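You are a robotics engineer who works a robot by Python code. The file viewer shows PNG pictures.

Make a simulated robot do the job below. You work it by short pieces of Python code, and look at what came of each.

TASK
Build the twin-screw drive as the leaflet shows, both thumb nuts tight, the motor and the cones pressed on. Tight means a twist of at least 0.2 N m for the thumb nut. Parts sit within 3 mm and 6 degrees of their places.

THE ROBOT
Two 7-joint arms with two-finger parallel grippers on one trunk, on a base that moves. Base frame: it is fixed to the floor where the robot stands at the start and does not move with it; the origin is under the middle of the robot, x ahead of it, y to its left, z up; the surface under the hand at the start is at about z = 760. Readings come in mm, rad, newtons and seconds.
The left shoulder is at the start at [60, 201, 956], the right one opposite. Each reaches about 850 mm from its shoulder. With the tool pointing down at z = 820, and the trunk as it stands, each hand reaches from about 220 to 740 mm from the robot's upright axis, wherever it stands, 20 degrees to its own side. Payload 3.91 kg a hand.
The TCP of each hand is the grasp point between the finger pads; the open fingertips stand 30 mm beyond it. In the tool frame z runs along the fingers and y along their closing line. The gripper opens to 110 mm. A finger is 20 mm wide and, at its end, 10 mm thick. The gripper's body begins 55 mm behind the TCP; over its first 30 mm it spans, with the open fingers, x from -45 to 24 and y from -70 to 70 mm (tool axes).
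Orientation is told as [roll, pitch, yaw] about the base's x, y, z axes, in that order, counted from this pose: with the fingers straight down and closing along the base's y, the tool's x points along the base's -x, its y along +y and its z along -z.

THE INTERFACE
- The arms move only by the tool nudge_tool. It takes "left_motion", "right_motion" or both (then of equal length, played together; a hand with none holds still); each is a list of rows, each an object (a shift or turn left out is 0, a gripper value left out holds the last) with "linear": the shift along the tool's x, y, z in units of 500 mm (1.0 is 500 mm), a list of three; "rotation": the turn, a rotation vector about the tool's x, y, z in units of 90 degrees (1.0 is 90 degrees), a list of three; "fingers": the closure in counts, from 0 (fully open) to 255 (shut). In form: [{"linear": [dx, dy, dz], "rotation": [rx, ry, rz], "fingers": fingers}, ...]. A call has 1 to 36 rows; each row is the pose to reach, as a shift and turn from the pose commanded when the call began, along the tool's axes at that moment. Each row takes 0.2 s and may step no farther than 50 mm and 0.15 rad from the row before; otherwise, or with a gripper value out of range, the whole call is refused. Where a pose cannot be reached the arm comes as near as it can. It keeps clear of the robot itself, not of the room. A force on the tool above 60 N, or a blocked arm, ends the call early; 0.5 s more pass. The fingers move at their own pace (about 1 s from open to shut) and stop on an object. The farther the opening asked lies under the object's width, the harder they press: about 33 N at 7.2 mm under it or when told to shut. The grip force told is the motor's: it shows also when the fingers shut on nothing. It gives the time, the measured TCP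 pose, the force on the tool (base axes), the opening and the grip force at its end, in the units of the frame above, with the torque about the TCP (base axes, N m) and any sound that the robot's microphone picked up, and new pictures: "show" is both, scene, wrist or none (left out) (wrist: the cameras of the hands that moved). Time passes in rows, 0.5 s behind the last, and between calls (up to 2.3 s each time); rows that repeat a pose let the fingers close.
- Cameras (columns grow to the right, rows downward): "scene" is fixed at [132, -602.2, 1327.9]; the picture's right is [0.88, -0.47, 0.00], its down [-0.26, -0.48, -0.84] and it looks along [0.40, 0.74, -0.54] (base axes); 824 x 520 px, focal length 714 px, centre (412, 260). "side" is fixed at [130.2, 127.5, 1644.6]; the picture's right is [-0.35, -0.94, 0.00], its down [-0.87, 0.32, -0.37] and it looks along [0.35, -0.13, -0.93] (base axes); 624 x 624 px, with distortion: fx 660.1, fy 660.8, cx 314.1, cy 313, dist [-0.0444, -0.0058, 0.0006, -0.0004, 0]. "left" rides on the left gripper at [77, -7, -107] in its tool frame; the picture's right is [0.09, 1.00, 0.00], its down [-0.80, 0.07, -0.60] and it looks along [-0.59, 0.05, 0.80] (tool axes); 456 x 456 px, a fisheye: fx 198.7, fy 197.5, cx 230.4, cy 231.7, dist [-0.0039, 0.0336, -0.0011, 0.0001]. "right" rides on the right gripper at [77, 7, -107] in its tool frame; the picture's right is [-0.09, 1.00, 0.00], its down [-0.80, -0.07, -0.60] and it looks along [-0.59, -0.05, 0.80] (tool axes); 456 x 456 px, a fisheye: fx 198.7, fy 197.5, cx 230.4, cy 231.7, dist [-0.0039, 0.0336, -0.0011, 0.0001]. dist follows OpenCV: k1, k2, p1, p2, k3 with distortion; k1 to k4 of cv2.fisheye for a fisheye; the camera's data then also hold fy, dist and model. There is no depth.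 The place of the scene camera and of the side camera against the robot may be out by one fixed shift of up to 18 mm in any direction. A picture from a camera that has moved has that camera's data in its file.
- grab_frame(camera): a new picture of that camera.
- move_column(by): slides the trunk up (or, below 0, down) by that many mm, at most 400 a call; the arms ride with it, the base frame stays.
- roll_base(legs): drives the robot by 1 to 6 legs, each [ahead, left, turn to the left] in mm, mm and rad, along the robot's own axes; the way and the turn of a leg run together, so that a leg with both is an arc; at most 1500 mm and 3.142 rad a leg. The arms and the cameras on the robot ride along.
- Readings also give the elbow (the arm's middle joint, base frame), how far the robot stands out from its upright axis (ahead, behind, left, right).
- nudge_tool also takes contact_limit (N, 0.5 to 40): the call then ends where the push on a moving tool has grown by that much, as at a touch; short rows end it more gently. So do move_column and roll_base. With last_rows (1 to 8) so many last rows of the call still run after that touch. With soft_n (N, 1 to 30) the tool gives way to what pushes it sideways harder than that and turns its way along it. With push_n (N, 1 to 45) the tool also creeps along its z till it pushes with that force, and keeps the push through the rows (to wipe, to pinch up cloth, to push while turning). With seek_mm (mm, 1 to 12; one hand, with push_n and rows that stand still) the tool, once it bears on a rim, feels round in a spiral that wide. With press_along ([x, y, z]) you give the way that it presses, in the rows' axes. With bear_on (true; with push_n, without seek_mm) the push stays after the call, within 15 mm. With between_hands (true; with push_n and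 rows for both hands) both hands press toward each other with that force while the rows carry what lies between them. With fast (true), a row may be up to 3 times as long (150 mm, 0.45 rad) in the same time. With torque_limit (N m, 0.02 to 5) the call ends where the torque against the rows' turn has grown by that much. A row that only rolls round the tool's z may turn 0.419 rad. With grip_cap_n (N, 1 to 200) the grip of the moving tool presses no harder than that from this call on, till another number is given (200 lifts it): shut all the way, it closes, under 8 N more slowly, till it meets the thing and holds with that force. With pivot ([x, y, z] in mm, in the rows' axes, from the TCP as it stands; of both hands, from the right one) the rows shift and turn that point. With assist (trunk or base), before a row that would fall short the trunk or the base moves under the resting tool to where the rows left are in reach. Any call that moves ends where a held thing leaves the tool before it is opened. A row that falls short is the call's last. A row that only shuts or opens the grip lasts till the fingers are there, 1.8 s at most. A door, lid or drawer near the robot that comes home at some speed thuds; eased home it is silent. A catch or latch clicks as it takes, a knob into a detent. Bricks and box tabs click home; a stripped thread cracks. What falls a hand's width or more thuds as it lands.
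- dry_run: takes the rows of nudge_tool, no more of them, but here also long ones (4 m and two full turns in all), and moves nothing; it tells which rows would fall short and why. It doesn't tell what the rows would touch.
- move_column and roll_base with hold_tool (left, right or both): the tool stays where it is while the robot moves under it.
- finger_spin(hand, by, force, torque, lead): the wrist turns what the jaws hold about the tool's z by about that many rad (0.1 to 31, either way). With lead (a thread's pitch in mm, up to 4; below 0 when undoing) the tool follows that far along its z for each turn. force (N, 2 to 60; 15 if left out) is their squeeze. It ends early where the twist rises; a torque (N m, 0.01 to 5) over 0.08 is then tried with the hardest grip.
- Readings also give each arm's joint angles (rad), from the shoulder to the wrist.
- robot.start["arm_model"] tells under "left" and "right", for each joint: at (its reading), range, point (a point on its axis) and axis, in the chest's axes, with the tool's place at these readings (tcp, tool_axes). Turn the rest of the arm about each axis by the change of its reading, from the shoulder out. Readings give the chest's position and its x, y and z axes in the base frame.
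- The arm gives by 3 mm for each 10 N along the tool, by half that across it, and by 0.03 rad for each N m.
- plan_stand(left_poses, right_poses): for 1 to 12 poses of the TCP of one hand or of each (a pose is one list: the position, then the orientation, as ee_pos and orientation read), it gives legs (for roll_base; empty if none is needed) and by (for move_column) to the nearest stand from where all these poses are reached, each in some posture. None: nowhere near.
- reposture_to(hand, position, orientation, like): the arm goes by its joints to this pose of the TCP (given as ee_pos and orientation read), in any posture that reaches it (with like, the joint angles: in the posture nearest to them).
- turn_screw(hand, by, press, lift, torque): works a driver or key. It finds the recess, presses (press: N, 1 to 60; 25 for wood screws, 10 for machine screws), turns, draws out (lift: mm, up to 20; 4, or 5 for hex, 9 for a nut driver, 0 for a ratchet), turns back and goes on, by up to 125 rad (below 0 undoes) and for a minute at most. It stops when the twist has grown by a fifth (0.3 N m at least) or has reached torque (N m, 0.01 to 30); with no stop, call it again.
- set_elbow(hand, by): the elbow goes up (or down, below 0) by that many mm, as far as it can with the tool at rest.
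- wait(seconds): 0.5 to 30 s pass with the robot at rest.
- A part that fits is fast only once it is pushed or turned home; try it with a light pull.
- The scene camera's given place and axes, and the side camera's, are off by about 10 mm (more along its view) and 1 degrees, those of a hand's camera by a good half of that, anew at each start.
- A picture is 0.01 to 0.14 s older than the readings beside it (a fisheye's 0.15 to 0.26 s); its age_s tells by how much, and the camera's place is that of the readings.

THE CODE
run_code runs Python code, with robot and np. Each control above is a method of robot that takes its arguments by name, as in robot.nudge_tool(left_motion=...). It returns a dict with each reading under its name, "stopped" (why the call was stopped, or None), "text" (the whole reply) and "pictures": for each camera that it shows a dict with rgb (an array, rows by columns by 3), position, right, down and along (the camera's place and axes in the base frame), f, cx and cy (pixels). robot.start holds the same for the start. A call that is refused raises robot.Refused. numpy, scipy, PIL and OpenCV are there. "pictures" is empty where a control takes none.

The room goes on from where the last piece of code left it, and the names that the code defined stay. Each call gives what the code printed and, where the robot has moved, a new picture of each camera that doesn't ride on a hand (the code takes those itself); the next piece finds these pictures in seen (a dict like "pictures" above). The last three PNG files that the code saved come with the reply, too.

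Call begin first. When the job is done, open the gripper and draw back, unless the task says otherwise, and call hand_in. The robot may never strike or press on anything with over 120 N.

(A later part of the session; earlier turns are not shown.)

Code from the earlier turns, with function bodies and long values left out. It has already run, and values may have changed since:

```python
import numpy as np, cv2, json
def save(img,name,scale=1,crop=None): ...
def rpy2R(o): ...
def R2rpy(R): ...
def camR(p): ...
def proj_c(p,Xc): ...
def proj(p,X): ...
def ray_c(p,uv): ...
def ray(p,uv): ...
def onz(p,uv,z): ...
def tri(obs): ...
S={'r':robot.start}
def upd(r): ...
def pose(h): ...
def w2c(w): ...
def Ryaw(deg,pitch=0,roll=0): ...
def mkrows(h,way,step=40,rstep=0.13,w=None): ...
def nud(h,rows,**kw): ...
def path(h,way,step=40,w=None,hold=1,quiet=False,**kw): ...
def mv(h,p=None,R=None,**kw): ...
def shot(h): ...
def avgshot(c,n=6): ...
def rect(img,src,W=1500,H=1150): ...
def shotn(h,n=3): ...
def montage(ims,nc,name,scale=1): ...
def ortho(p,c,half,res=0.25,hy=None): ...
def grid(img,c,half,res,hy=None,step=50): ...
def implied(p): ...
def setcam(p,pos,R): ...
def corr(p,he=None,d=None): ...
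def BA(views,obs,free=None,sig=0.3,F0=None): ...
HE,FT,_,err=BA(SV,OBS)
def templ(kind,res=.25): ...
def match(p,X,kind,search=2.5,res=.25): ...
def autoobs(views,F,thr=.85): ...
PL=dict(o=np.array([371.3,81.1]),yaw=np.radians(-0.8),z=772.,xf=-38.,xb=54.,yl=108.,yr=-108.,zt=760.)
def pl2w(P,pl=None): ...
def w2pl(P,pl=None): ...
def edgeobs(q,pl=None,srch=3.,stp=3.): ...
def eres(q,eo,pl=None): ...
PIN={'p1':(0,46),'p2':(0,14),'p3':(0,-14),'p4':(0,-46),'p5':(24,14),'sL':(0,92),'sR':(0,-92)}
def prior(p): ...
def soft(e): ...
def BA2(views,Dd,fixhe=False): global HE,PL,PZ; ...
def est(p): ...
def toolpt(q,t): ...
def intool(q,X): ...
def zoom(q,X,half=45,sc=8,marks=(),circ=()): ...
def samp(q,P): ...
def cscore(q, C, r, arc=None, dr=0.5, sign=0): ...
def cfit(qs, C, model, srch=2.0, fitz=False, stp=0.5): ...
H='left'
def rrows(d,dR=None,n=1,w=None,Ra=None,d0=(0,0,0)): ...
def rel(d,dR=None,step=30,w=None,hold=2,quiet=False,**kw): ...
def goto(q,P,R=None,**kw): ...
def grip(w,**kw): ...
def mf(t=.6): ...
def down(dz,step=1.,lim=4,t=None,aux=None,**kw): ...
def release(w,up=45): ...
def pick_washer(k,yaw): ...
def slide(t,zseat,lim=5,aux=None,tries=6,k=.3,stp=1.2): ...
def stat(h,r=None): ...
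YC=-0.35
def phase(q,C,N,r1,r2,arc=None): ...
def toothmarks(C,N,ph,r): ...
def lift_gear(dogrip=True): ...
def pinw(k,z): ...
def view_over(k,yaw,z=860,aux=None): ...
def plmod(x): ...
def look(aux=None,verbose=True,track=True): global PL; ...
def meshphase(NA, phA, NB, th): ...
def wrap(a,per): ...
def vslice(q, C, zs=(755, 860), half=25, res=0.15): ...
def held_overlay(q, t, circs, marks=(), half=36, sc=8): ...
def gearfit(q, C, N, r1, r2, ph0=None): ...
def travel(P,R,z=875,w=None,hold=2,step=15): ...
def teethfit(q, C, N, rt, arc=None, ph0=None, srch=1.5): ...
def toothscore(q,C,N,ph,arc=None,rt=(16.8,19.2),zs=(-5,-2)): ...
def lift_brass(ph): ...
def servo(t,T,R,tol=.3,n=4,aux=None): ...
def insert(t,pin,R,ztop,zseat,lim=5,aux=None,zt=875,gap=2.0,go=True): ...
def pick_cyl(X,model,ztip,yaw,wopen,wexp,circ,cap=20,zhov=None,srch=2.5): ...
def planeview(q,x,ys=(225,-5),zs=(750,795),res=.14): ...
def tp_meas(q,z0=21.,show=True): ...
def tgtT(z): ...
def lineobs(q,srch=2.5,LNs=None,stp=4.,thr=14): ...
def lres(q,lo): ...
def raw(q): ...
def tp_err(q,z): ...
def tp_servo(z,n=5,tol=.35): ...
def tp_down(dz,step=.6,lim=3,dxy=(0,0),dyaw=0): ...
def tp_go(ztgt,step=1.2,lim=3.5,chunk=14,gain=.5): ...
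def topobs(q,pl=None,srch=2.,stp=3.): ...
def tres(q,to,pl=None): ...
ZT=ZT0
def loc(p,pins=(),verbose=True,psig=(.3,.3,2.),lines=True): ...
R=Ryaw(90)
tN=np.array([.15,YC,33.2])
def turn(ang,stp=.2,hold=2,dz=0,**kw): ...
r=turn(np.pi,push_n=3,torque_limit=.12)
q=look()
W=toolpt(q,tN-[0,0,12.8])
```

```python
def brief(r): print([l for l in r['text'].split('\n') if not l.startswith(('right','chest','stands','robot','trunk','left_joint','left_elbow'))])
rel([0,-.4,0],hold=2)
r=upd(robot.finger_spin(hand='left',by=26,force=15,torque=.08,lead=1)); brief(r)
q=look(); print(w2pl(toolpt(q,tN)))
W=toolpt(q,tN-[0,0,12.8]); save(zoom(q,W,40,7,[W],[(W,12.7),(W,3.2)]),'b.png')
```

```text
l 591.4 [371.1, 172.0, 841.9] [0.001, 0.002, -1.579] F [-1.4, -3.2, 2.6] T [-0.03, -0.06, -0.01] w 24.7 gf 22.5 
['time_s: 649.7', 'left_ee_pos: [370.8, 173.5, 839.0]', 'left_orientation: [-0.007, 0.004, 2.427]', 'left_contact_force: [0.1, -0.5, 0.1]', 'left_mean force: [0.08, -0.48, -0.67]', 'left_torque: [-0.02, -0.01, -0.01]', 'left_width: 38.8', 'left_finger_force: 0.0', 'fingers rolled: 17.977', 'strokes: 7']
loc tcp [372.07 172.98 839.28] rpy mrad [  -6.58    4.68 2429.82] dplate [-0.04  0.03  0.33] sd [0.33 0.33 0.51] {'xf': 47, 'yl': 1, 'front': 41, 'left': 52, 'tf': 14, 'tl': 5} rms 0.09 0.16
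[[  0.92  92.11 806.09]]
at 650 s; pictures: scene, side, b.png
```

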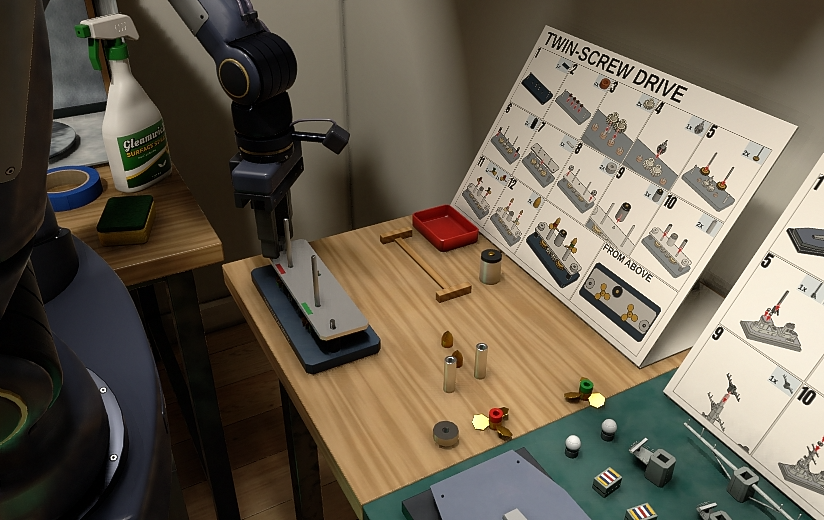

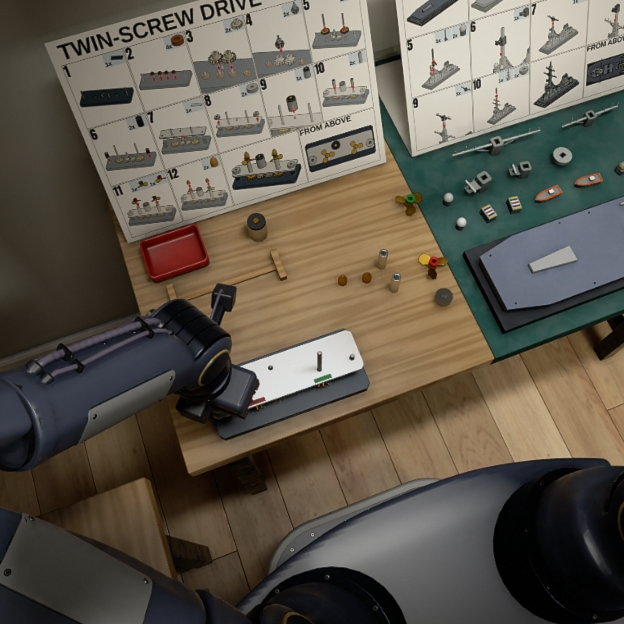

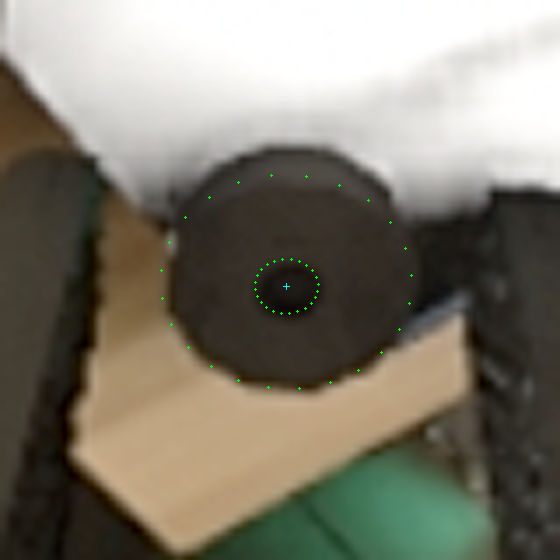

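```python
print(r['text'][-700:]); print(r['stopped'])
W,sc=cfit(q,toolpt(q,[0,YC,20.6]),[(0,12.7,(180,70),0),(0,3.2,None,0)],srch=1.5); print(intool(q,W),w2pl(W))
print(robot.dry_run(left_motion=[{'rotation':[0,0,1.5]}])['text'])
```

```text
s: [0.337, 0.674, 0.508, 2.15, -1.103, 0.757, -2.81]
left_elbow: [258.0, 355.0, 1272.6]
right_ee_pos: [439.1, -329.4, 1278.7]
right_orientation: [-0.001, 0.003, 0.002]
right_contact_force: [0.1, -0.1, -0.4]
right_mean force: [0.21, 0.2, 0.09]
right_torque: [-0.03, 0.0, 0.01]
right_width: 110.2
right_finger_force: 0.0
right_joint angles: [-0.026, 0.281, 0.08, 0.862, -0.41, 2.004, -0.068]
right_elbow: [152.8, -310.2, 1356.7]
trunk travel left (down, up): [-492.0, 98.0]
robot x, y, heading: [2.2, -0.0, -0.001]
stands out: [483.0, 287.0, 432.0, 400.0]
chest position: [1.5, 0.6, 1048.0]
chest axes: [[1.0, 0.0, -0.0018], [0.0, 1.0, 0.0002], [0.0018, -0.0002, 1.0]]
fingers rolled: 17.977
strokes: 7
None
[-0.4   0.11 20.6 ] [[  0.1   92.09 818.68]]
left hand would fall short: row 1 (row 1: joint 7 at its end (1 is at the shoulder); short by 0.0 mm and 1.955 rad; another posture of the arm reaches the last pose; with assist the robot looks for a place from which the rows are in reach)
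at 650 s; pictures: scene, side
```

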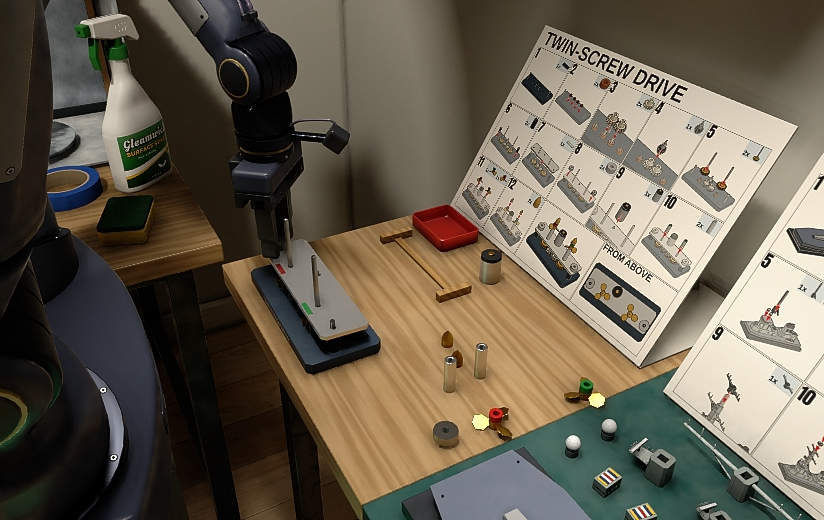

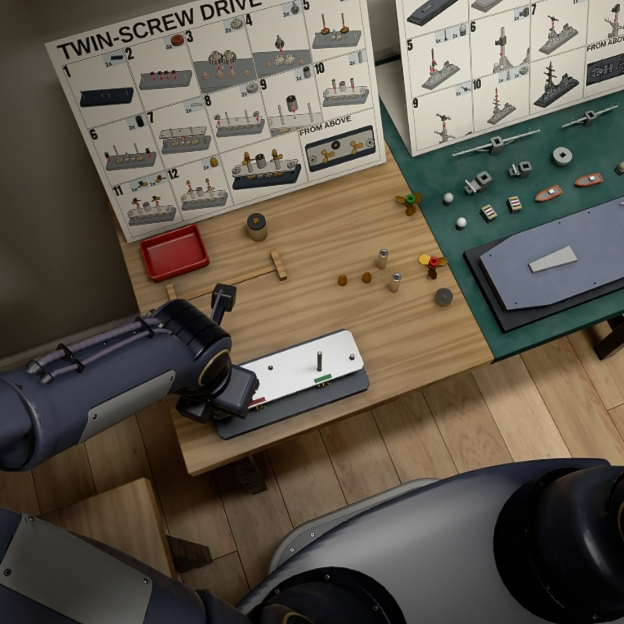

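```python
r=turn(-5.3,stp=.3,hold=1); print(r['left_joint angles'],r['left_elbow'])
def centre_on(k,z,tt=(0,YC,30),n=3):
    Rr=Ryaw(np.degrees(R2rpy(pose(H)[1])[2]))
    return servo(np.array(tt,float),lambda: pinw(k,z),Rr,tol=.4,n=n)
q=centre_on('sL',809.2)
grip(0,grip_cap_n=12); print(mf())
r=turn(3.0,stp=.1,torque_limit=.08,dz=.45); brief(r); print(mf(),S['r']['left_torque'])
```

```text
l 653.7 [371.5, 171.4, 839.9] [-0.003, 0.003, 1.452] F [-0.4, 0.5, -0.7] T [-0.02, 0.02, -0.02] w 38.8 gf 0.0 
[-0.632, 0.73, -0.668, 2.145, 0.199, 0.422, 1.361] [244.5, 163.9, 1329.4]
 servo err [-0.25  1.56 -0.71] rot mrad [3.55 2.27 0.64] sd [0.19 0.58 0.48]
 servo err [-0.39 -0.7   0.27] rot mrad [3.79 4.09 6.62] sd [0.07 0.42 0.14]
 servo err [-0.04  0.15  0.64] rot mrad [-5.07  6.66 -2.15] sd [0.07 0.41 0.14]
l 656.8 [371.1, 173.5, 838.3] [-0.003, -0.007, 1.452] F [-1.0, -0.5, 2.0] T [-0.04, -0.07, 0.02] w 24.9 gf 9.8 
[-0.29  0.04  1.95]
l 663.9 [371.2, 173.4, 837.8] [0.001, 0.005, -1.544] F [-0.4, -0.9, 1.5] T [-0.04, 0.03, -0.03] w 24.8 gf 9.4 
['time_s: 663.9', 'left_ee_pos: [371.2, 173.4, 837.8]', 'left_orientation: [0.001, 0.005, -1.544]', 'left_contact_force: [-0.4, -0.9, 1.5]', 'left_mean force: [-0.28, -1.31, 1.46]', 'left_torque: [-0.04, 0.03, -0.03]', 'left_width: 24.8', 'left_finger_force: 9.4', "left joints allow a turn about the tool's z of: [2.618, -5.411]"]
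[-0.43 -0.89  1.78] [-0.02, -0.04, -0.03]
at 665 s; pictures: scene, side
```

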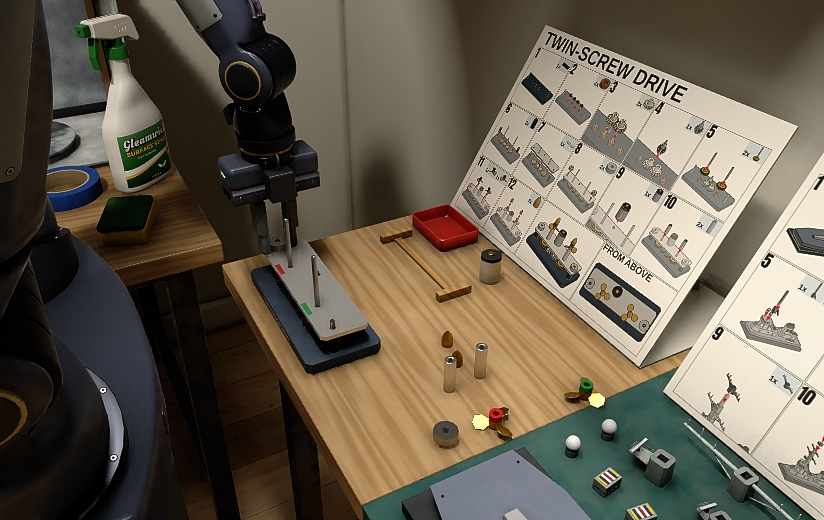

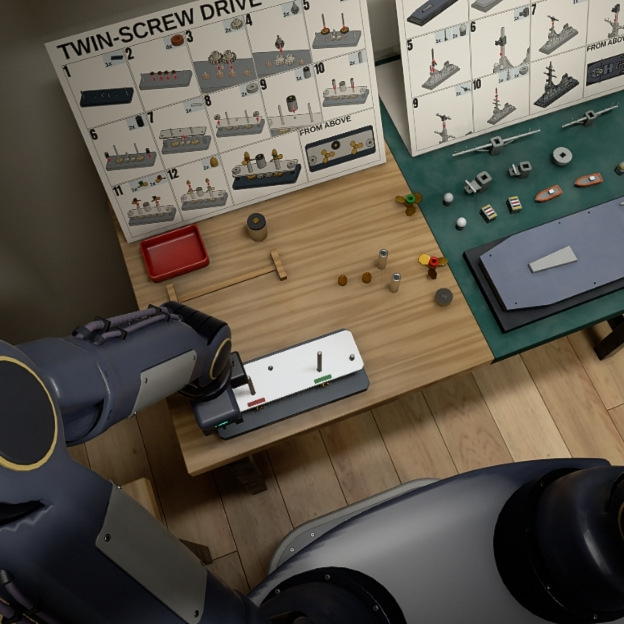

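```python
def nut_z(q,k,z0):
    W,sc=cfit(q,pinw(k,z0),[(0,12.7,(180,50),0),(0,12.7,(0,50),0),(0,3.2,None,0)],srch=1.5)
    c=q['position']; T=pinw(k,z0); d=W-c; u=(T-c)[:2]; s=(u@u)/(d[:2]@u)
    return (c+d*s)[2],W
def stroke(k,ang=3.0,lim=.08):
    grip(34); turn(-ang,stp=.3,hold=1)
    q=look(verbose=False); z,W=nut_z(q,k,818.5); print('nut top',z,'tip z',q['ip'][2]-30,'off',w2pl(toolpt(q,[0,YC,30]))[0,:2]-PIN[k])
    e=(pinw(k,0)-toolpt(q,[0,YC,30]))*[1,1,0]
    if np.linalg.norm(e)>.5: rel(e*.7,hold=1,quiet=True)
    grip(0,grip_cap_n=12)
    r=turn(ang,stp=.1,torque_limit=lim,dz=ang/6.3); return r,q
for i in range(3):
    r,q=stroke('sL')
    if r['stopped']: break
brief(r)
```

```text
l 665.3 [371.1, 174.3, 837.3] [0.001, 0.005, -1.544] F [-0.5, 0.1, -0.9] T [-0.01, 0.01, 0.01] w 33.9 gf 0.0 
l 667.9 [371.6, 174.5, 837.6] [0.001, -0.007, 1.457] F [0.5, 0.3, 0.7] T [0.02, -0.02, 0.0] w 33.9 gf 0.1 
nut top 818.3055029706292 tip z 808.4825071849806 off [0.42 0.19]
l 669.4 [371.2, 174.6, 837.5] [-0.002, -0.002, 1.459] F [0.3, -0.2, 0.0] T [-0.03, -0.01, 0.02] w 24.9 gf 9.7 
l 673.0 [371.5, 174.5, 837.4] [-0.003, -0.007, 0.846] F [0.3, -0.6, 1.3] T [-0.02, 0.0, -0.05] w 24.8 gf 9.6 stopped in row 7 (left hand): the torque grew by the amount asked
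['time_s: 673.0', 'left_ee_pos: [371.5, 174.5, 837.4]', 'left_orientation: [-0.003, -0.007, 0.846]', 'left_contact_force: [0.3, -0.6, 1.3]', 'left_torque: [-0.02, 0.0, -0.05]', 'left_width: 24.8', 'left_finger_force: 9.6', "left joints allow a turn about the tool's z of: [4.887, -3.142]", 'stopped in row 7 (left hand): the torque grew by the amount asked; the commanded pose is now the measured one']
at 673 s; pictures: scene, side
```

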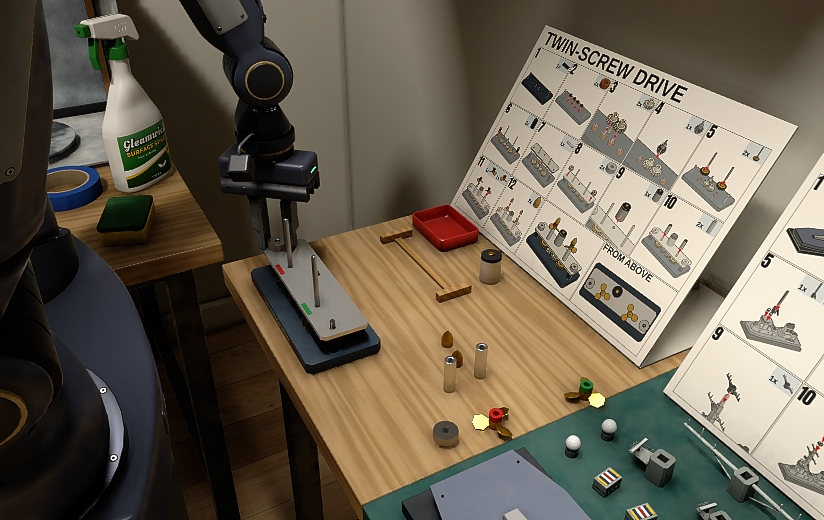

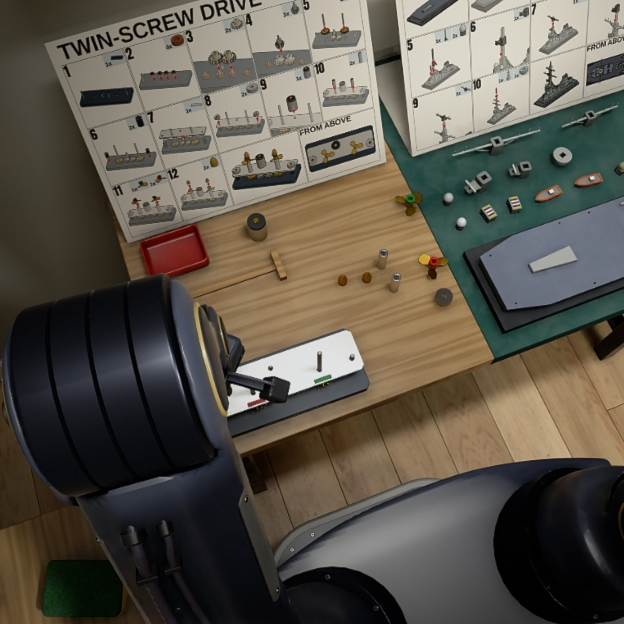

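```python
def mtq(n=4):
    return np.mean([upd(robot.wait(seconds=.5))['left_torque'] for _ in range(n)],0)
def tighten(goal=.29,nmax=24):
    grip(0,grip_cap_n=200); t0=mtq(); print('start',t0); y0=S['r']['left_orientation'][2]; tz=0
    for i in range(nmax):
        a=.06 if tz<.15 else .03
        rows=[{'rotation':[0,0,a*j/3/(np.pi/2)]} for j in (1,2,3,3)]
        r=nud(H,rows,torque_limit=.25); tq=mtq(3); tz=tq[2]
        print(' turned %.3f'%(y0-S['r']['left_orientation'][2]),'Tz %.3f'%tz,'now',r['left_torque'][2],'F',S['r']['left_mean force'],r['stopped'] or '',[l for l in r['text'].split('\n') if 'crack' in l or 'sound' in l])
        if tz>goal: break
    return tz
q0=look(); o0=(PL['o'].copy(),PL['yaw'])
tz=tighten(nmax=14); q=look()
```

```text
loc tcp [372.23 173.56 837.66] rpy mrad [ -3.76  -6.37 844.8 ] dplate [-0.12 -0.08  0.81] sd [0.25 0.24 0.32] {'yl': 4, 'front': 43, 'left': 16, 'leaf': 23, 'tb': 46} rms 0.06 0.06
l 673.6 [371.5, 174.5, 837.4] [-0.001, -0.007, 0.846] F [0.0, -0.6, 0.1] T [-0.04, -0.05, -0.02] w 24.7 gf 31.1 
start [-0.01 -0.03  0.01]
 turned 0.059 Tz 0.067 now 0.08 F [0.03, -0.37, 0.27]  []
 turned 0.117 Tz 0.050 now 0.07 F [1.72, 2.44, -0.14]  []
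 turned 0.179 Tz 0.030 now 0.07 F [-0.36, -0.81, -0.17]  []
 turned 0.235 Tz 0.047 now 0.1 F [-0.12, -0.36, -0.18]  []
 turned 0.303 Tz 0.060 now 0.09 F [-2.29, 1.53, 0.6]  []
 turned 0.360 Tz 0.053 now 0.1 F [-0.07, -0.07, 1.93]  []
 turned 0.418 Tz 0.053 now 0.14 F [-0.1, -0.69, -0.04]  []
 turned 0.475 Tz 0.063 now 0.09 F [-0.08, -0.07, 0.4]  []
 turned 0.540 Tz 0.047 now 0.11 F [-0.06, -0.46, 1.65]  []
 turned 0.597 Tz 0.057 now 0.14 F [-0.11, -0.75, -0.2]  []
 turned 0.657 Tz 0.050 now 0.14 F [0.11, -0.63, -0.26]  []
 turned 0.720 Tz 0.077 now 0.13 F [-1.03, -4.14, 0.42]  []
 turned 0.781 Tz 0.070 now 0.16 F [-1.43, -3.58, 0.18]  []
 turned 0.840 Tz 0.083 now 0.14 F [-0.21, -0.34, -0.01]  []
loc tcp [373.1  173.23 837.8 ] rpy mrad [-0.67 -5.73  4.06] dplate [ 0.02 -0.    0.51] sd [0.27 0.14 0.22] {'yl': 6, 'yr': 6, 'left': 12, 'tb': 52, 'tl': 2, 'tr': 12} rms 0.10 0.12
at 710 s; pictures: scene, side
```

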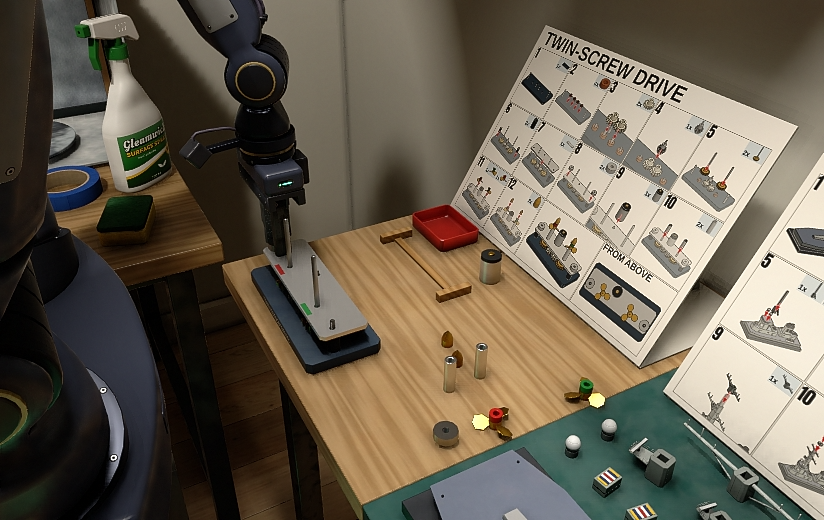

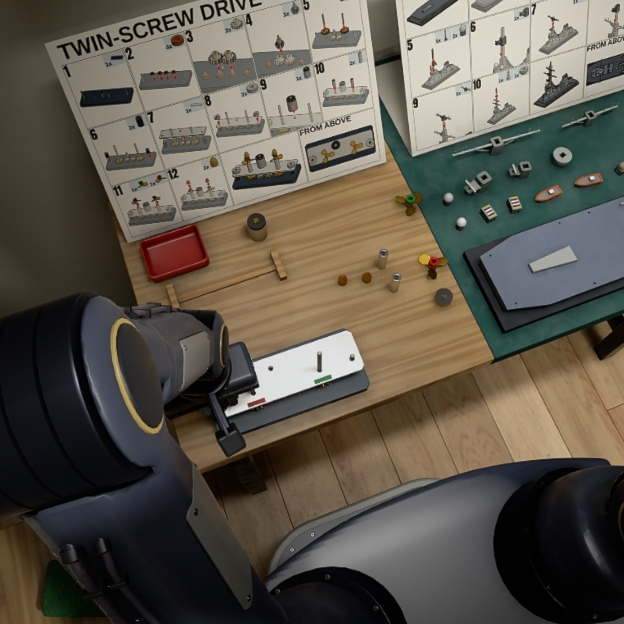

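```python
grip(34); turn(-1.4,stp=.3,hold=1)
q=centre_on('sL',808.7,n=2); print(nut_z(q,'sL',818.3))
grip(0,grip_cap_n=200); print(mtq(3))
r=turn(2.0,stp=.06,torque_limit=.28,dz=.2); brief(r); print(mtq(2))
q=look()
```

```text
l 711.0 [373.1, 172.8, 838.3] [-0.001, -0.005, 0.006] F [-0.2, 0.9, 0.3] T [-0.03, -0.02, 0.0] w 34.0 gf 0.0 
l 712.5 [373.3, 173.7, 838.0] [-0.008, -0.006, 1.409] F [-0.3, -0.2, -0.3] T [-0.01, 0.0, -0.01] w 34.0 gf 0.1 
 servo err [-1.38 -0.01  0.77] rot mrad [-3.16  6.73 10.15] sd [0.08 0.42 0.14]
 servo err [ 1.1  -0.16  0.71] rot mrad [ 2.56 -0.23 -8.47] sd [0.08 0.42 0.14]
 servo err [0.07 0.34 0.05] rot mrad [1.81 0.13 0.99] sd [0.08 0.42 0.15]
(np.float64(818.0919577584762), array([372.13, 172.96, 818.3 ]))
l 714.7 [372.7, 173.1, 839.2] [-0.001, 0.003, 1.406] F [1.3, -0.9, 1.0] T [-0.05, 0.1, 0.02] w 24.8 gf 33.5 
[ 0.02  0.01 -0.01]
l 723.0 [371.8, 173.5, 838.1] [0.001, -0.005, 0.266] F [0.7, -1.1, -0.2] T [-0.04, -0.05, -0.1] w 24.4 gf 33.2 stopped in row 20 (left hand): the torque grew by the amount asked
['time_s: 723.0', 'left_ee_pos: [371.8, 173.5, 838.1]', 'left_orientation: [0.001, -0.005, 0.266]', 'left_contact_force: [0.7, -1.1, -0.2]', 'left_torque: [-0.04, -0.05, -0.1]', 'left_width: 24.4', 'left_finger_force: 33.2', "left joints allow a turn about the tool's z of: [4.363, -3.665]", 'stopped in row 20 (left hand): the torque grew by the amount asked; the commanded pose is now the measured one']
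[-0.03 -0.04 -0.07]
loc tcp [373.27 173.31 838.51] rpy mrad [  1.34  -4.48 267.64] dplate [-0.17 -0.06  0.72] sd [0.26 0.15 0.21] {'yl': 5, 'yr': 5, 'left': 14, 'tb': 52, 'tl': 4, 'tr': 9} rms 0.05 0.07
at 724 s; pictures: scene, side
```

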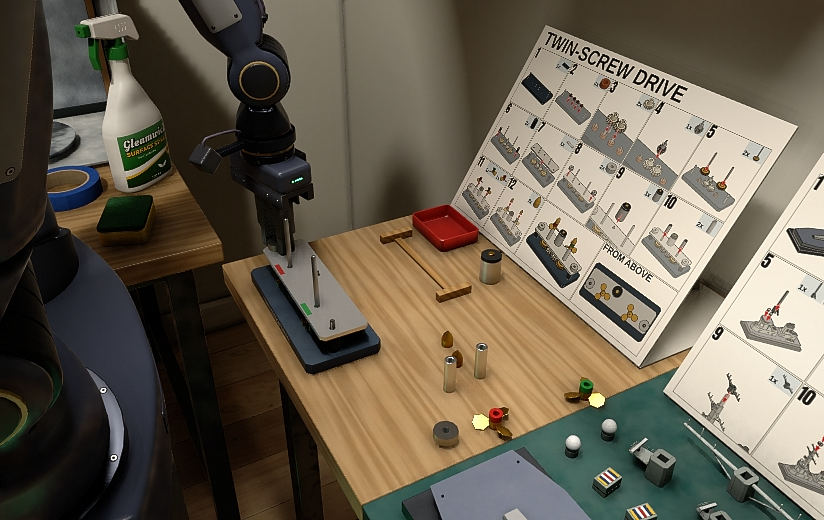

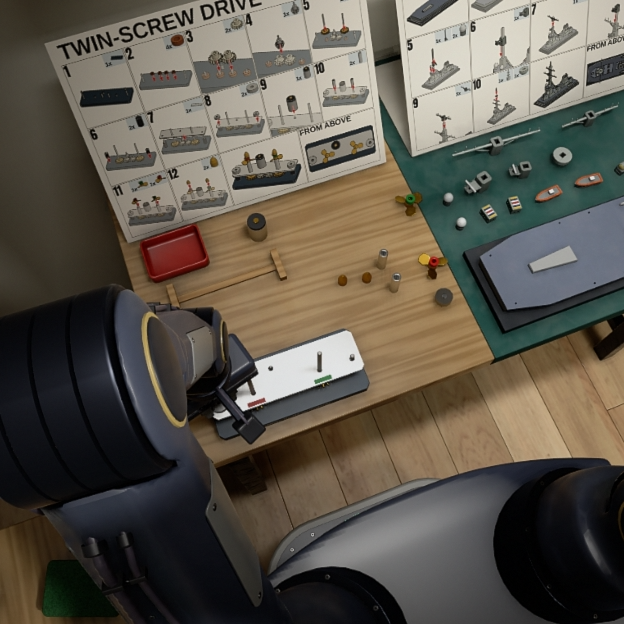

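```python
def confirm(goal=.27,nmax=10):
    y0=S['r']['left_orientation'][2]; L=[]
    for i in range(nmax):
        r=nud(H,[{'rotation':[0,0,.06*j/3/(np.pi/2)]} for j in (1,2,3)],torque_limit=.45); L.append(r['left_torque'][2])
        print(' turned %.3f'%(y0-r['left_orientation'][2]),'Tz',L[-1],'F',r['left_contact_force'],r['stopped'] or '',[l for l in r['text'].split('\n') if 'crack' in l or 'sound' in l])
        if r['stopped'] or (len(L)>=2 and np.mean(L[-2:])>goal): break
    return L
confirm(nmax=8); q=look()
```

```text
turned 0.040 Tz 0.3 F [1.2, -1.3, -0.2]  []
 turned 0.112 Tz 0.31 F [0.3, -1.2, -0.1]  []
loc tcp [373.19 172.89 838.22] rpy mrad [  1.66  -2.61 161.27] dplate [-0.23 -0.03 -0.37] sd [0.4  0.17 0.22] {'yl': 5, 'yr': 5, 'left': 13, 'tb': 7, 'tl': 3, 'tr': 13} rms 0.13 0.48
at 726 s; pictures: scene, side
```

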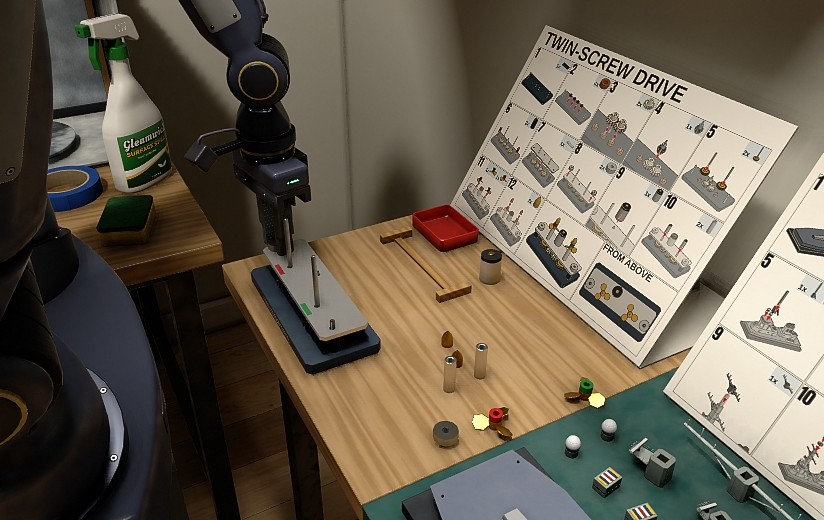

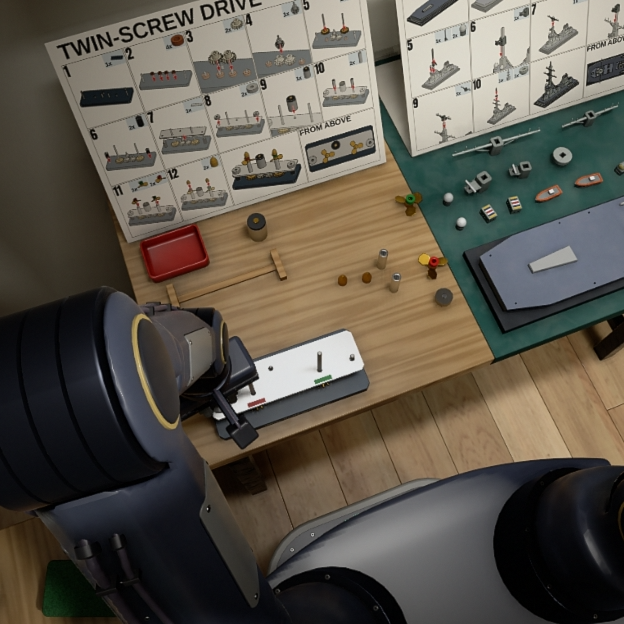

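```python
grip(34); rel([0,0,20],step=5,hold=0,contact_limit=4); rel([0,0,80],step=20,hold=0)
travel([530,-140,875],Ryaw(0),z=ZT,w=36); q=look(); qP=q
c=[490,-130,763]; save(grid(ortho(q,c,115,.22,115),c,115,.22,115,step=20),'a.png'); print(S['r']['left_elbow'])
```

```text
l 726.9 [371.6, 173.8, 838.2] [0.004, -0.001, 0.146] F [-0.3, -0.1, 0.6] T [0.03, 0.02, -0.02] w 34.0 gf 0.1 
l 728.1 [372.1, 174.3, 859.4] [0.004, -0.002, 0.146] F [0.1, -0.4, -0.3] T [-0.03, 0.0, 0.01] w 34.0 gf 0.1 
l 729.3 [371.8, 175.4, 939.1] [0.002, -0.002, 0.146] F [0.1, 0.4, 0.2] T [-0.02, 0.02, 0.02] w 34.0 gf 0.0 
l 733.5 [526.9, -140.9, 875.1] [0.0, -0.002, -0.005] F [-0.2, -0.9, 0.3] T [-0.01, 0.0, 0.01] w 36.0 gf 0.1 
loc tcp [ 527.14 -141.72  874.16] rpy mrad [-1.39 -1.91 -4.48] dplate [0. 0. 0.] sd [0.82 0.77 0.48] {'left': 13, 'leaf': 7} rms 0.00 0.00
[307.8, 38.2, 1215.5]
at 734 s; pictures: scene, side, a.png
```

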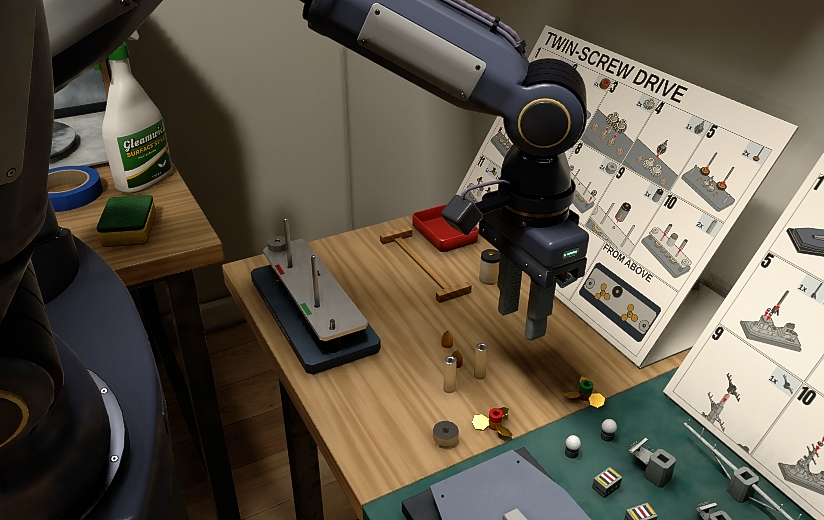

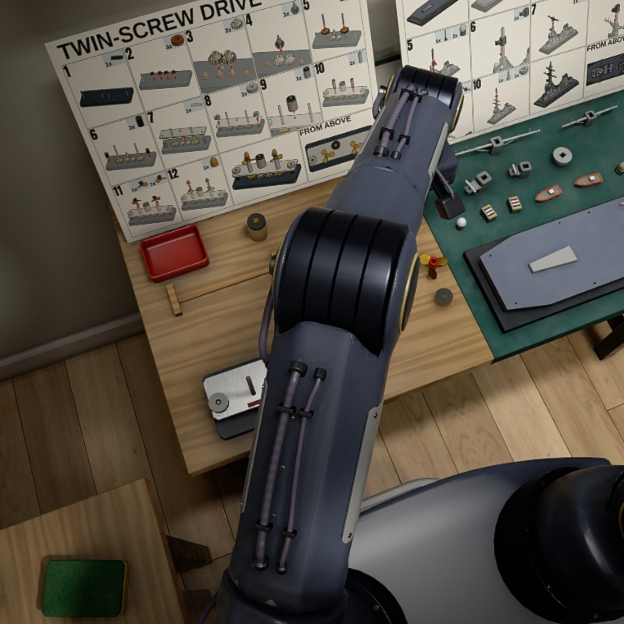

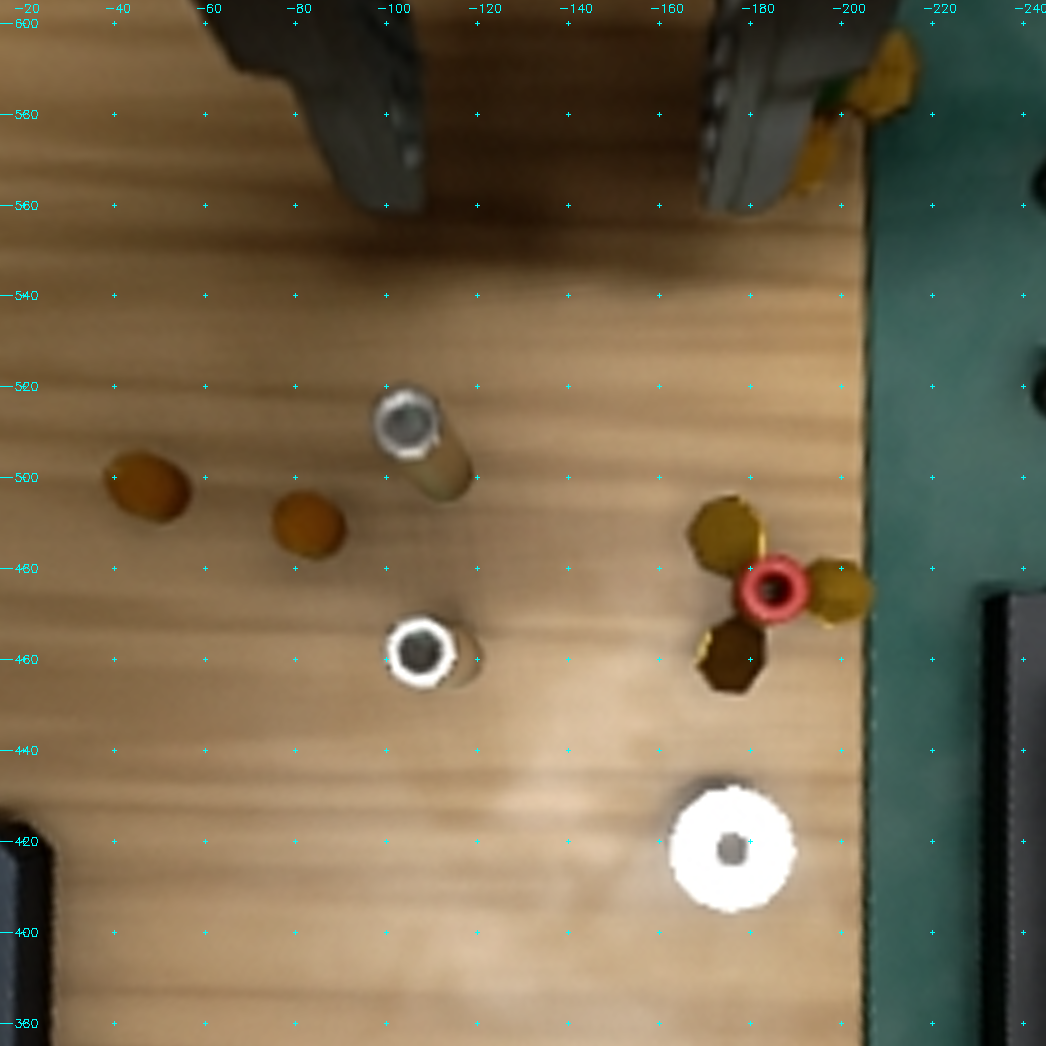

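```python
ZT=870
tN=pick_cyl([*FT['n2'][:2],772.4],[(0,12.8,(0,50),0),(0,12.8,(180,50),0),(0,3.2,None,0)],763.5,0,38,24.5,[(0,12.8),(0,3.2)],cap=25,zhov=825)
ZT=935; print(tN)
R=Ryaw(-90); T=pinw('sR',850)
travel(T-R@tN+[0,-12,0],R,z=ZT); q=look()
W,sc=cfit(q,toolpt(q,[0,YC,tN[2]-12.7]),[(0,12.8,(0,50),0),(0,12.8,(180,50),0),(0,3.2,None,0)],srch=1.5); print(intool(q,W),sc)
save(zoom(q,W,44,7,[W,pinw('sR',817.5)],[(W,12.8),(W,3.2),(pinw('sR',817.5),2),(pinw('sR',805.8),3.3)]),'a.png'); tN2=intool(q,W)
```

```text
l 736.0 [420.8, -174.9, 823.6] [0.002, -0.001, -0.002] F [0.0, -1.2, 0.2] T [-0.01, 0.01, -0.02] w 38.8 gf 0.1 
loc tcp [ 420.87 -175.13  824.88] rpy mrad [ 2.43 -0.62 -2.28] dplate [ 0.43 -0.    3.43] sd [0.44 0.74 0.36] {'xf': 7, 'xb': 9, 'front': 47, 'left': 1, 'tb': 32} rms 0.28 0.31
seen [ 419.61 -175.65  772.4 ] [ 0.35 -1.25  0.  ] 2.5402955611546836
l 737.9 [418.9, -173.2, 791.2] [0.0, 0.002, 0.004] F [0.1, 0.2, 0.1] T [0.04, -0.01, 0.0] w 38.8 gf 0.0 
seen [ 419.4  -174.27  772.4 ] [ 0.47 -0.86 19.35] 2.7150355776151023 [0.56 0.77 0.46]
l 739.1 [418.4, -173.6, 791.7] [0.004, 0.005, 0.003] F [0.7, 1.1, -0.2] T [0.01, 0.0, -0.02] w 24.9 gf 22.2 
grip tcp [ 419.5  -173.44  792.25] [4.25 5.26 3.05] [0.56 0.77 0.45]
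gripped [ 0.16 -0.14 19.85] 2.664202849070231
l 740.9 [418.6, -174.5, 850.2] [0.003, 0.008, 0.005] F [0.9, -0.5, 0.2] T [0.04, 0.02, 0.0] w 24.9 gf 21.7 
in tool [ 0.69 -0.25 19.85] 1.6955657005310059
[ 0.69 -0.35 32.45]
l 746.4 [369.0, -22.9, 882.6] [0.004, -0.006, -1.57] F [0.0, -0.8, -0.3] T [0.04, -0.04, -0.02] w 24.9 gf 22.9 
loc tcp [369.72 -22.25 882.2 ] rpy mrad [    2.85    -5.75 -1567.68] dplate [-0.08 -0.01 -2.64] sd [0.12 0.2  0.2 ] {'xf': 48, 'xb': 26, 'yr': 2, 'front': 42, 'leaf': 50, 'tf': 33, 'tb': 11, 'tr': 11} rms 0.08 0.79
[ 0.36 -0.78 19.75] 1.8996758063634236
at 746 s; pictures: scene, side, b.png, a.png
```

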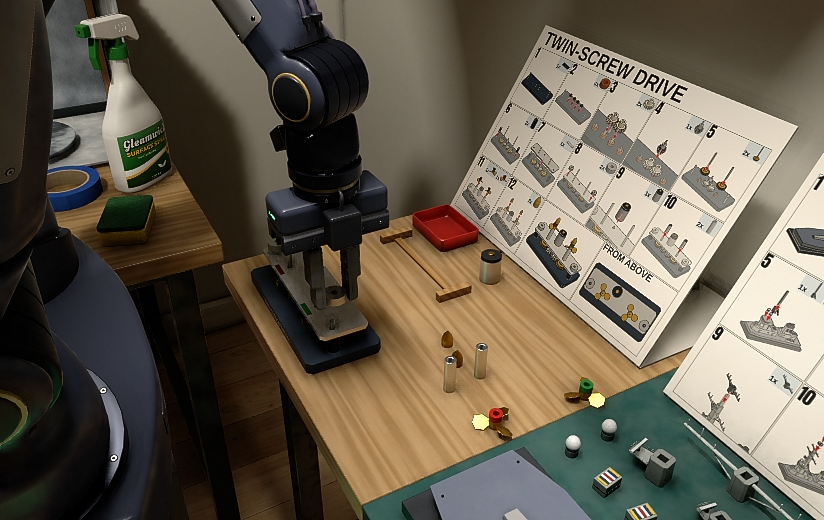

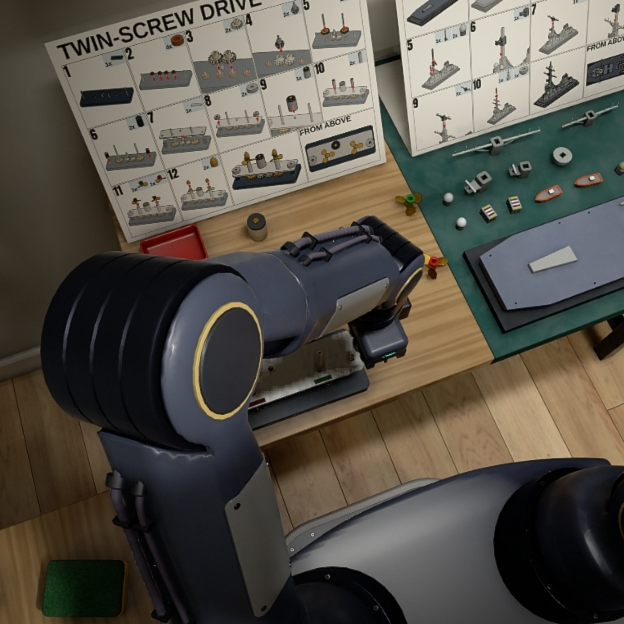

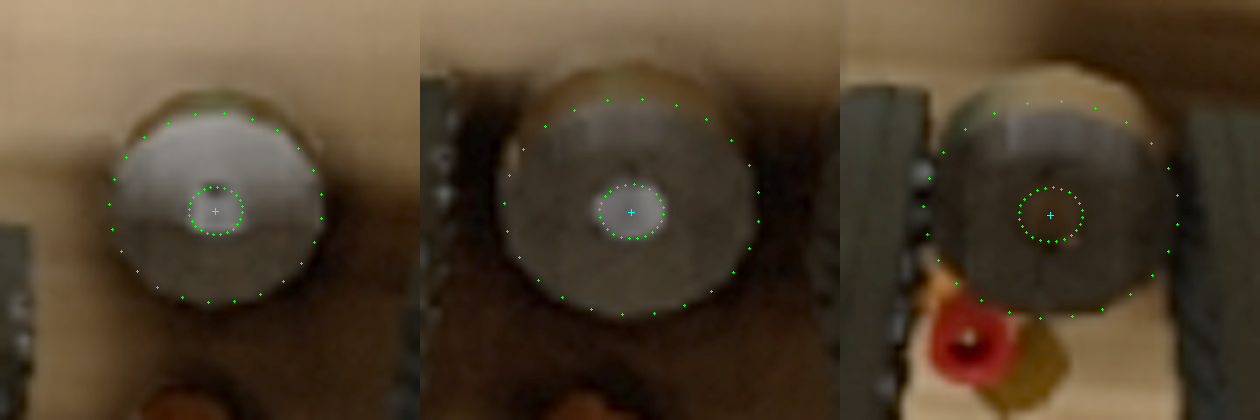

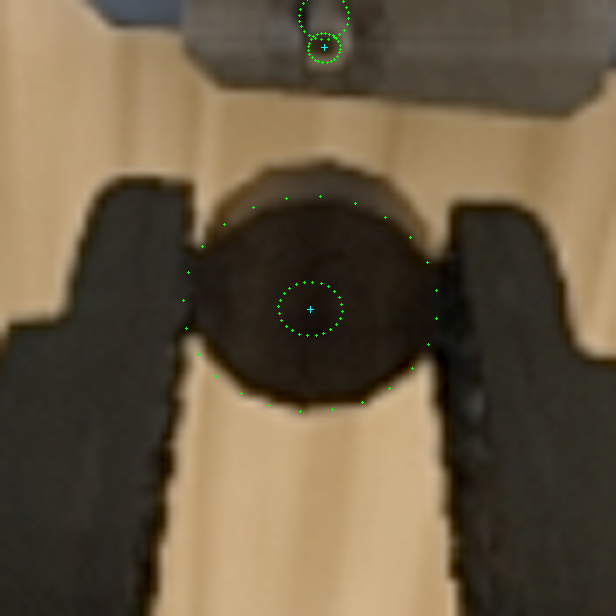

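```python
TEDG={'tl':(1,1),'tr':(1,-1)}
tN=np.array([.4,YC,32.45]); q=look()
goto(q,pinw('sR',825)-R@tN,R,step=12)
q=servo(tN,lambda: pinw('sR',820),R,tol=.35,n=4)
r,q=down(7,.5,4,t=tN)
for i in range(3):
    if toolpt(q,tN)[2]<810.5: break
    F=mf(); rel(np.clip(F*[.25,.25,0]+(pinw('sR',0)-toolpt(q,tN))*[.5,.5,0],-.8,.8),hold=1,quiet=True)
    r,q=down(6,.4,4,t=tN)
```

```text
loc tcp [369.42 -22.29 882.14] rpy mrad [    3.83    -5.53 -1569.27] dplate [ 0.01 -0.   -1.54] sd [0.13 0.2  0.21] {'xf': 45, 'xb': 23, 'yr': 2, 'front': 42, 'leaf': 48, 'tr': 10} rms 0.07 0.09
l 747.4 [367.7, -13.0, 855.9] [0.001, 0.006, -1.57] F [0.0, -0.5, -0.7] T [-0.01, 0.0, -0.02] w 24.9 gf 22.7 
 servo err [ 0.87  1.56 -3.67] rot mrad [-6.46  0.87 -1.06] sd [0.11 0.29 0.2 ]
 servo err [-0.85 -0.15  0.05] rot mrad [2.6  0.87 6.54] sd [0.11 0.35 0.22]
 servo err [-0.61 -0.44 -0.56] rot mrad [ 3.61 -1.59 -2.84] sd [0.1  0.29 0.2 ]
 servo err [-0.58 -0.53 -0.48] rot mrad [ 3.45 -1.73 -2.55] sd [0.1  0.28 0.2 ]
 servo err [0.1  0.97 0.45] rot mrad [ 2.69 -1.29 -1.9 ] sd [0.1  0.33 0.2 ]
 ->tcp [370.23 -12.26 846.56] F [-0.21  0.36 -0.65] T [0.0, 0.02, 0.01] w 24.9 pt(plate) [  0.39 -93.19 814.11]
l 757.7 [370.0, -10.6, 841.3] [0.0, -0.001, -1.568] F [-0.1, 0.1, -1.1] T [0.0, -0.03, 0.01] w 24.9 gf 21.9 stopped in row 9 (left hand): the force on the tool changed by as much as was asked
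 ->tcp [369.73  -9.74 842.59] F [-0.27  0.57 -1.46] T [0.04, -0.01, -0.02] w 24.9 pt(plate) [ -0.13 -90.66 810.13]
at 758 s; pictures: scene, side
```

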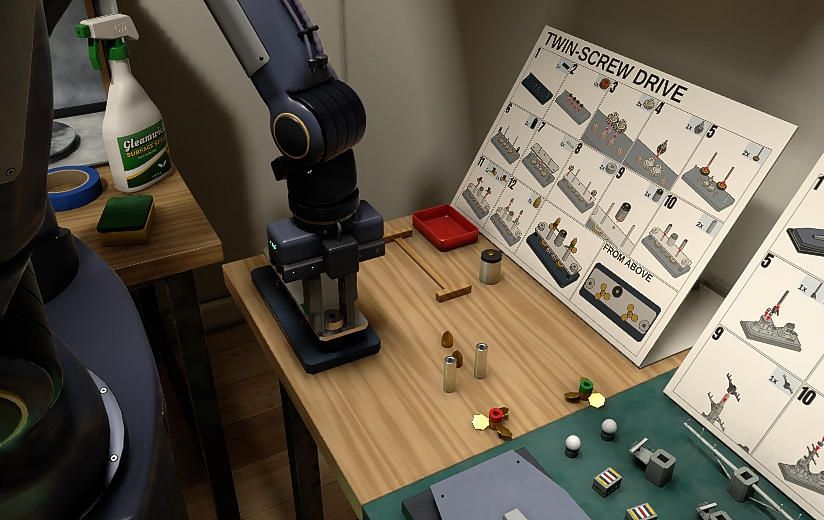

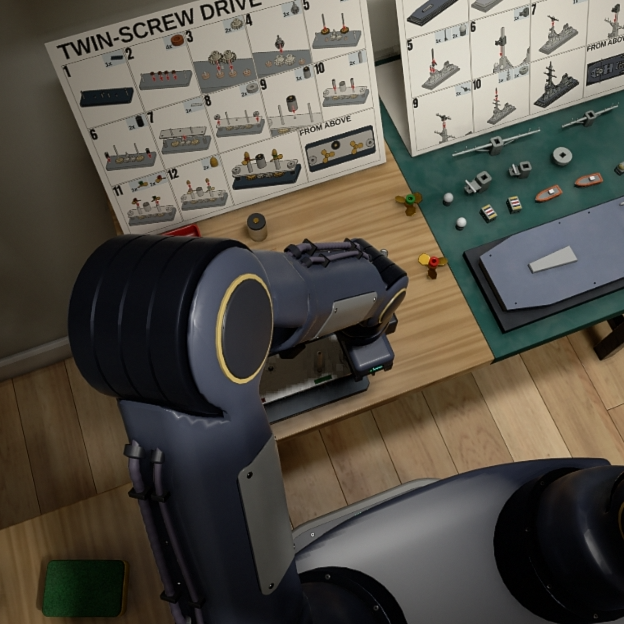

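```python
r=turn(1.3,push_n=3,torque_limit=.12); print(r['left_joint angles'],mf())
grip(34); turn(-4.3,stp=.3,hold=1)
def stroke(k,ang=3.0,lim=.09,first=False,z0=820):
    if not first: grip(34); nud(H,[{'rotation':[0,0,-ang*i/10/(np.pi/2)]} for i in list(range(1,11))+[10]])
    q=look(verbose=False); z,W=nut_z(q,k,z0); off=w2pl(toolpt(q,[0,YC,30]))[0,:2]-PIN[k]; print('nut top %.2f tip z %.2f'%(z,q['ip'][2]-30),'off',off,'sd',q['sd'],'nut in tool',intool(q,W))
    t=intool(q,W); e=q['iR']@[0,t[1]-YC,0]*.7+(pinw(k,0)-toolpt(q,[0,YC,30]))*[1,1,0]@q['iR'][:,0]*q['iR'][:,0]*.5
    if np.linalg.norm(e)>.35: rel(e*[1,1,0],hold=1,quiet=True)
    nud(H,[{'fingers':255}],grip_cap_n=12)
    r=turn(ang,stp=.15,torque_limit=lim,dz=ang/6.3); return r,q
z0=821.8
for i in range(5):
    r,q=stroke('sR',first=(i==0),z0=z0); z0-=.48
    if r['stopped']: break
```

```text
l 760.3 [369.5, -10.3, 841.1] [-0.002, -0.002, -2.871] F [-2.9, 2.0, 1.2] T [-0.05, 0.0, 0.02] w 24.9 gf 22.2 
[-0.298, 0.901, 0.347, 1.92, -0.88, 0.771, -1.552] [-2.73  2.39  2.03]
l 762.9 [368.1, -11.6, 841.1] [-0.001, -0.004, -2.876] F [-0.4, 0.8, 0.8] T [-0.03, 0.0, 0.0] w 33.9 gf 0.0 
l 766.3 [369.2, -11.7, 841.4] [0.001, 0.0, 1.435] F [-0.5, -0.4, 0.5] T [0.0, 0.01, -0.01] w 33.9 gf 0.1 
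nut top 824.27 tip z 810.94 off [-0.33 -0.74] sd [0.11 0.76 0.28] nut in tool [-2.35 -0.51 19.14]
l 772.9 [368.9, -10.3, 841.6] [-0.004, 0.0, -1.573] F [2.2, 3.7, -1.0] T [0.11, -0.05, 0.01] w 24.9 gf 9.8 
l 773.5 [369.4, -12.0, 840.9] [-0.004, 0.002, -1.568] F [-0.3, -0.3, -0.1] T [0.03, 0.0, 0.04] w 34.2 gf 0.2 
nut top 821.64 tip z 809.72 off [-0.33 -0.73] sd [0.11 0.76 0.28] nut in tool [-0.97 -0.61 18.4 ]
l 782.7 [369.1, -10.0, 840.0] [0.002, 0.006, -1.571] F [1.4, 2.9, 0.1] T [0.08, -0.04, 0.0] w 25.5 gf 9.4 
l 783.5 [369.3, -11.8, 840.6] [-0.002, -0.003, -1.573] F [-0.6, 0.3, 0.5] T [0.01, -0.01, 0.01] w 34.1 gf 0.0 
nut top 821.32 tip z 809.89 off [ 0.07 -0.71] sd [0.16 0.76 0.38] nut in tool [-1.06 -0.57 19.05]
l 792.9 [368.5, -11.5, 839.1] [-0.005, -0.001, -1.569] F [-2.2, -1.5, 0.7] T [-0.05, -0.05, -0.01] w 25.1 gf 10.0 
l 793.7 [368.7, -11.6, 839.6] [-0.005, -0.001, -1.569] F [-0.2, 0.5, -0.1] T [-0.02, 0.02, 0.01] w 34.2 gf 0.1 
nut top 822.56 tip z 809.76 off [-0.47 -0.26] sd [0.11 0.76 0.28] nut in tool [-1.69 -0.59 19.4 ]
l 802.3 [369.6, -9.8, 839.1] [-0.001, 0.005, -1.571] F [1.2, 3.2, 2.1] T [0.06, -0.04, 0.03] w 24.9 gf 10.0 
l 803.2 [369.6, -10.1, 839.1] [-0.006, -0.001, -1.572] F [0.4, 0.0, 0.0] T [-0.02, -0.03, 0.0] w 34.3 gf 0.1 
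nut top 820.66 tip z 808.64 off [-0.26 -0.34] sd [0.11 0.76 0.26] nut in tool [-0.88 -0.45 18.77]
l 811.8 [370.0, -10.9, 838.5] [-0.001, 0.004, -1.568] F [-1.8, 0.9, 1.9] T [0.0, 0.02, 0.02] w 25.3 gf 9.6
at 812 s; pictures: scene, side
```

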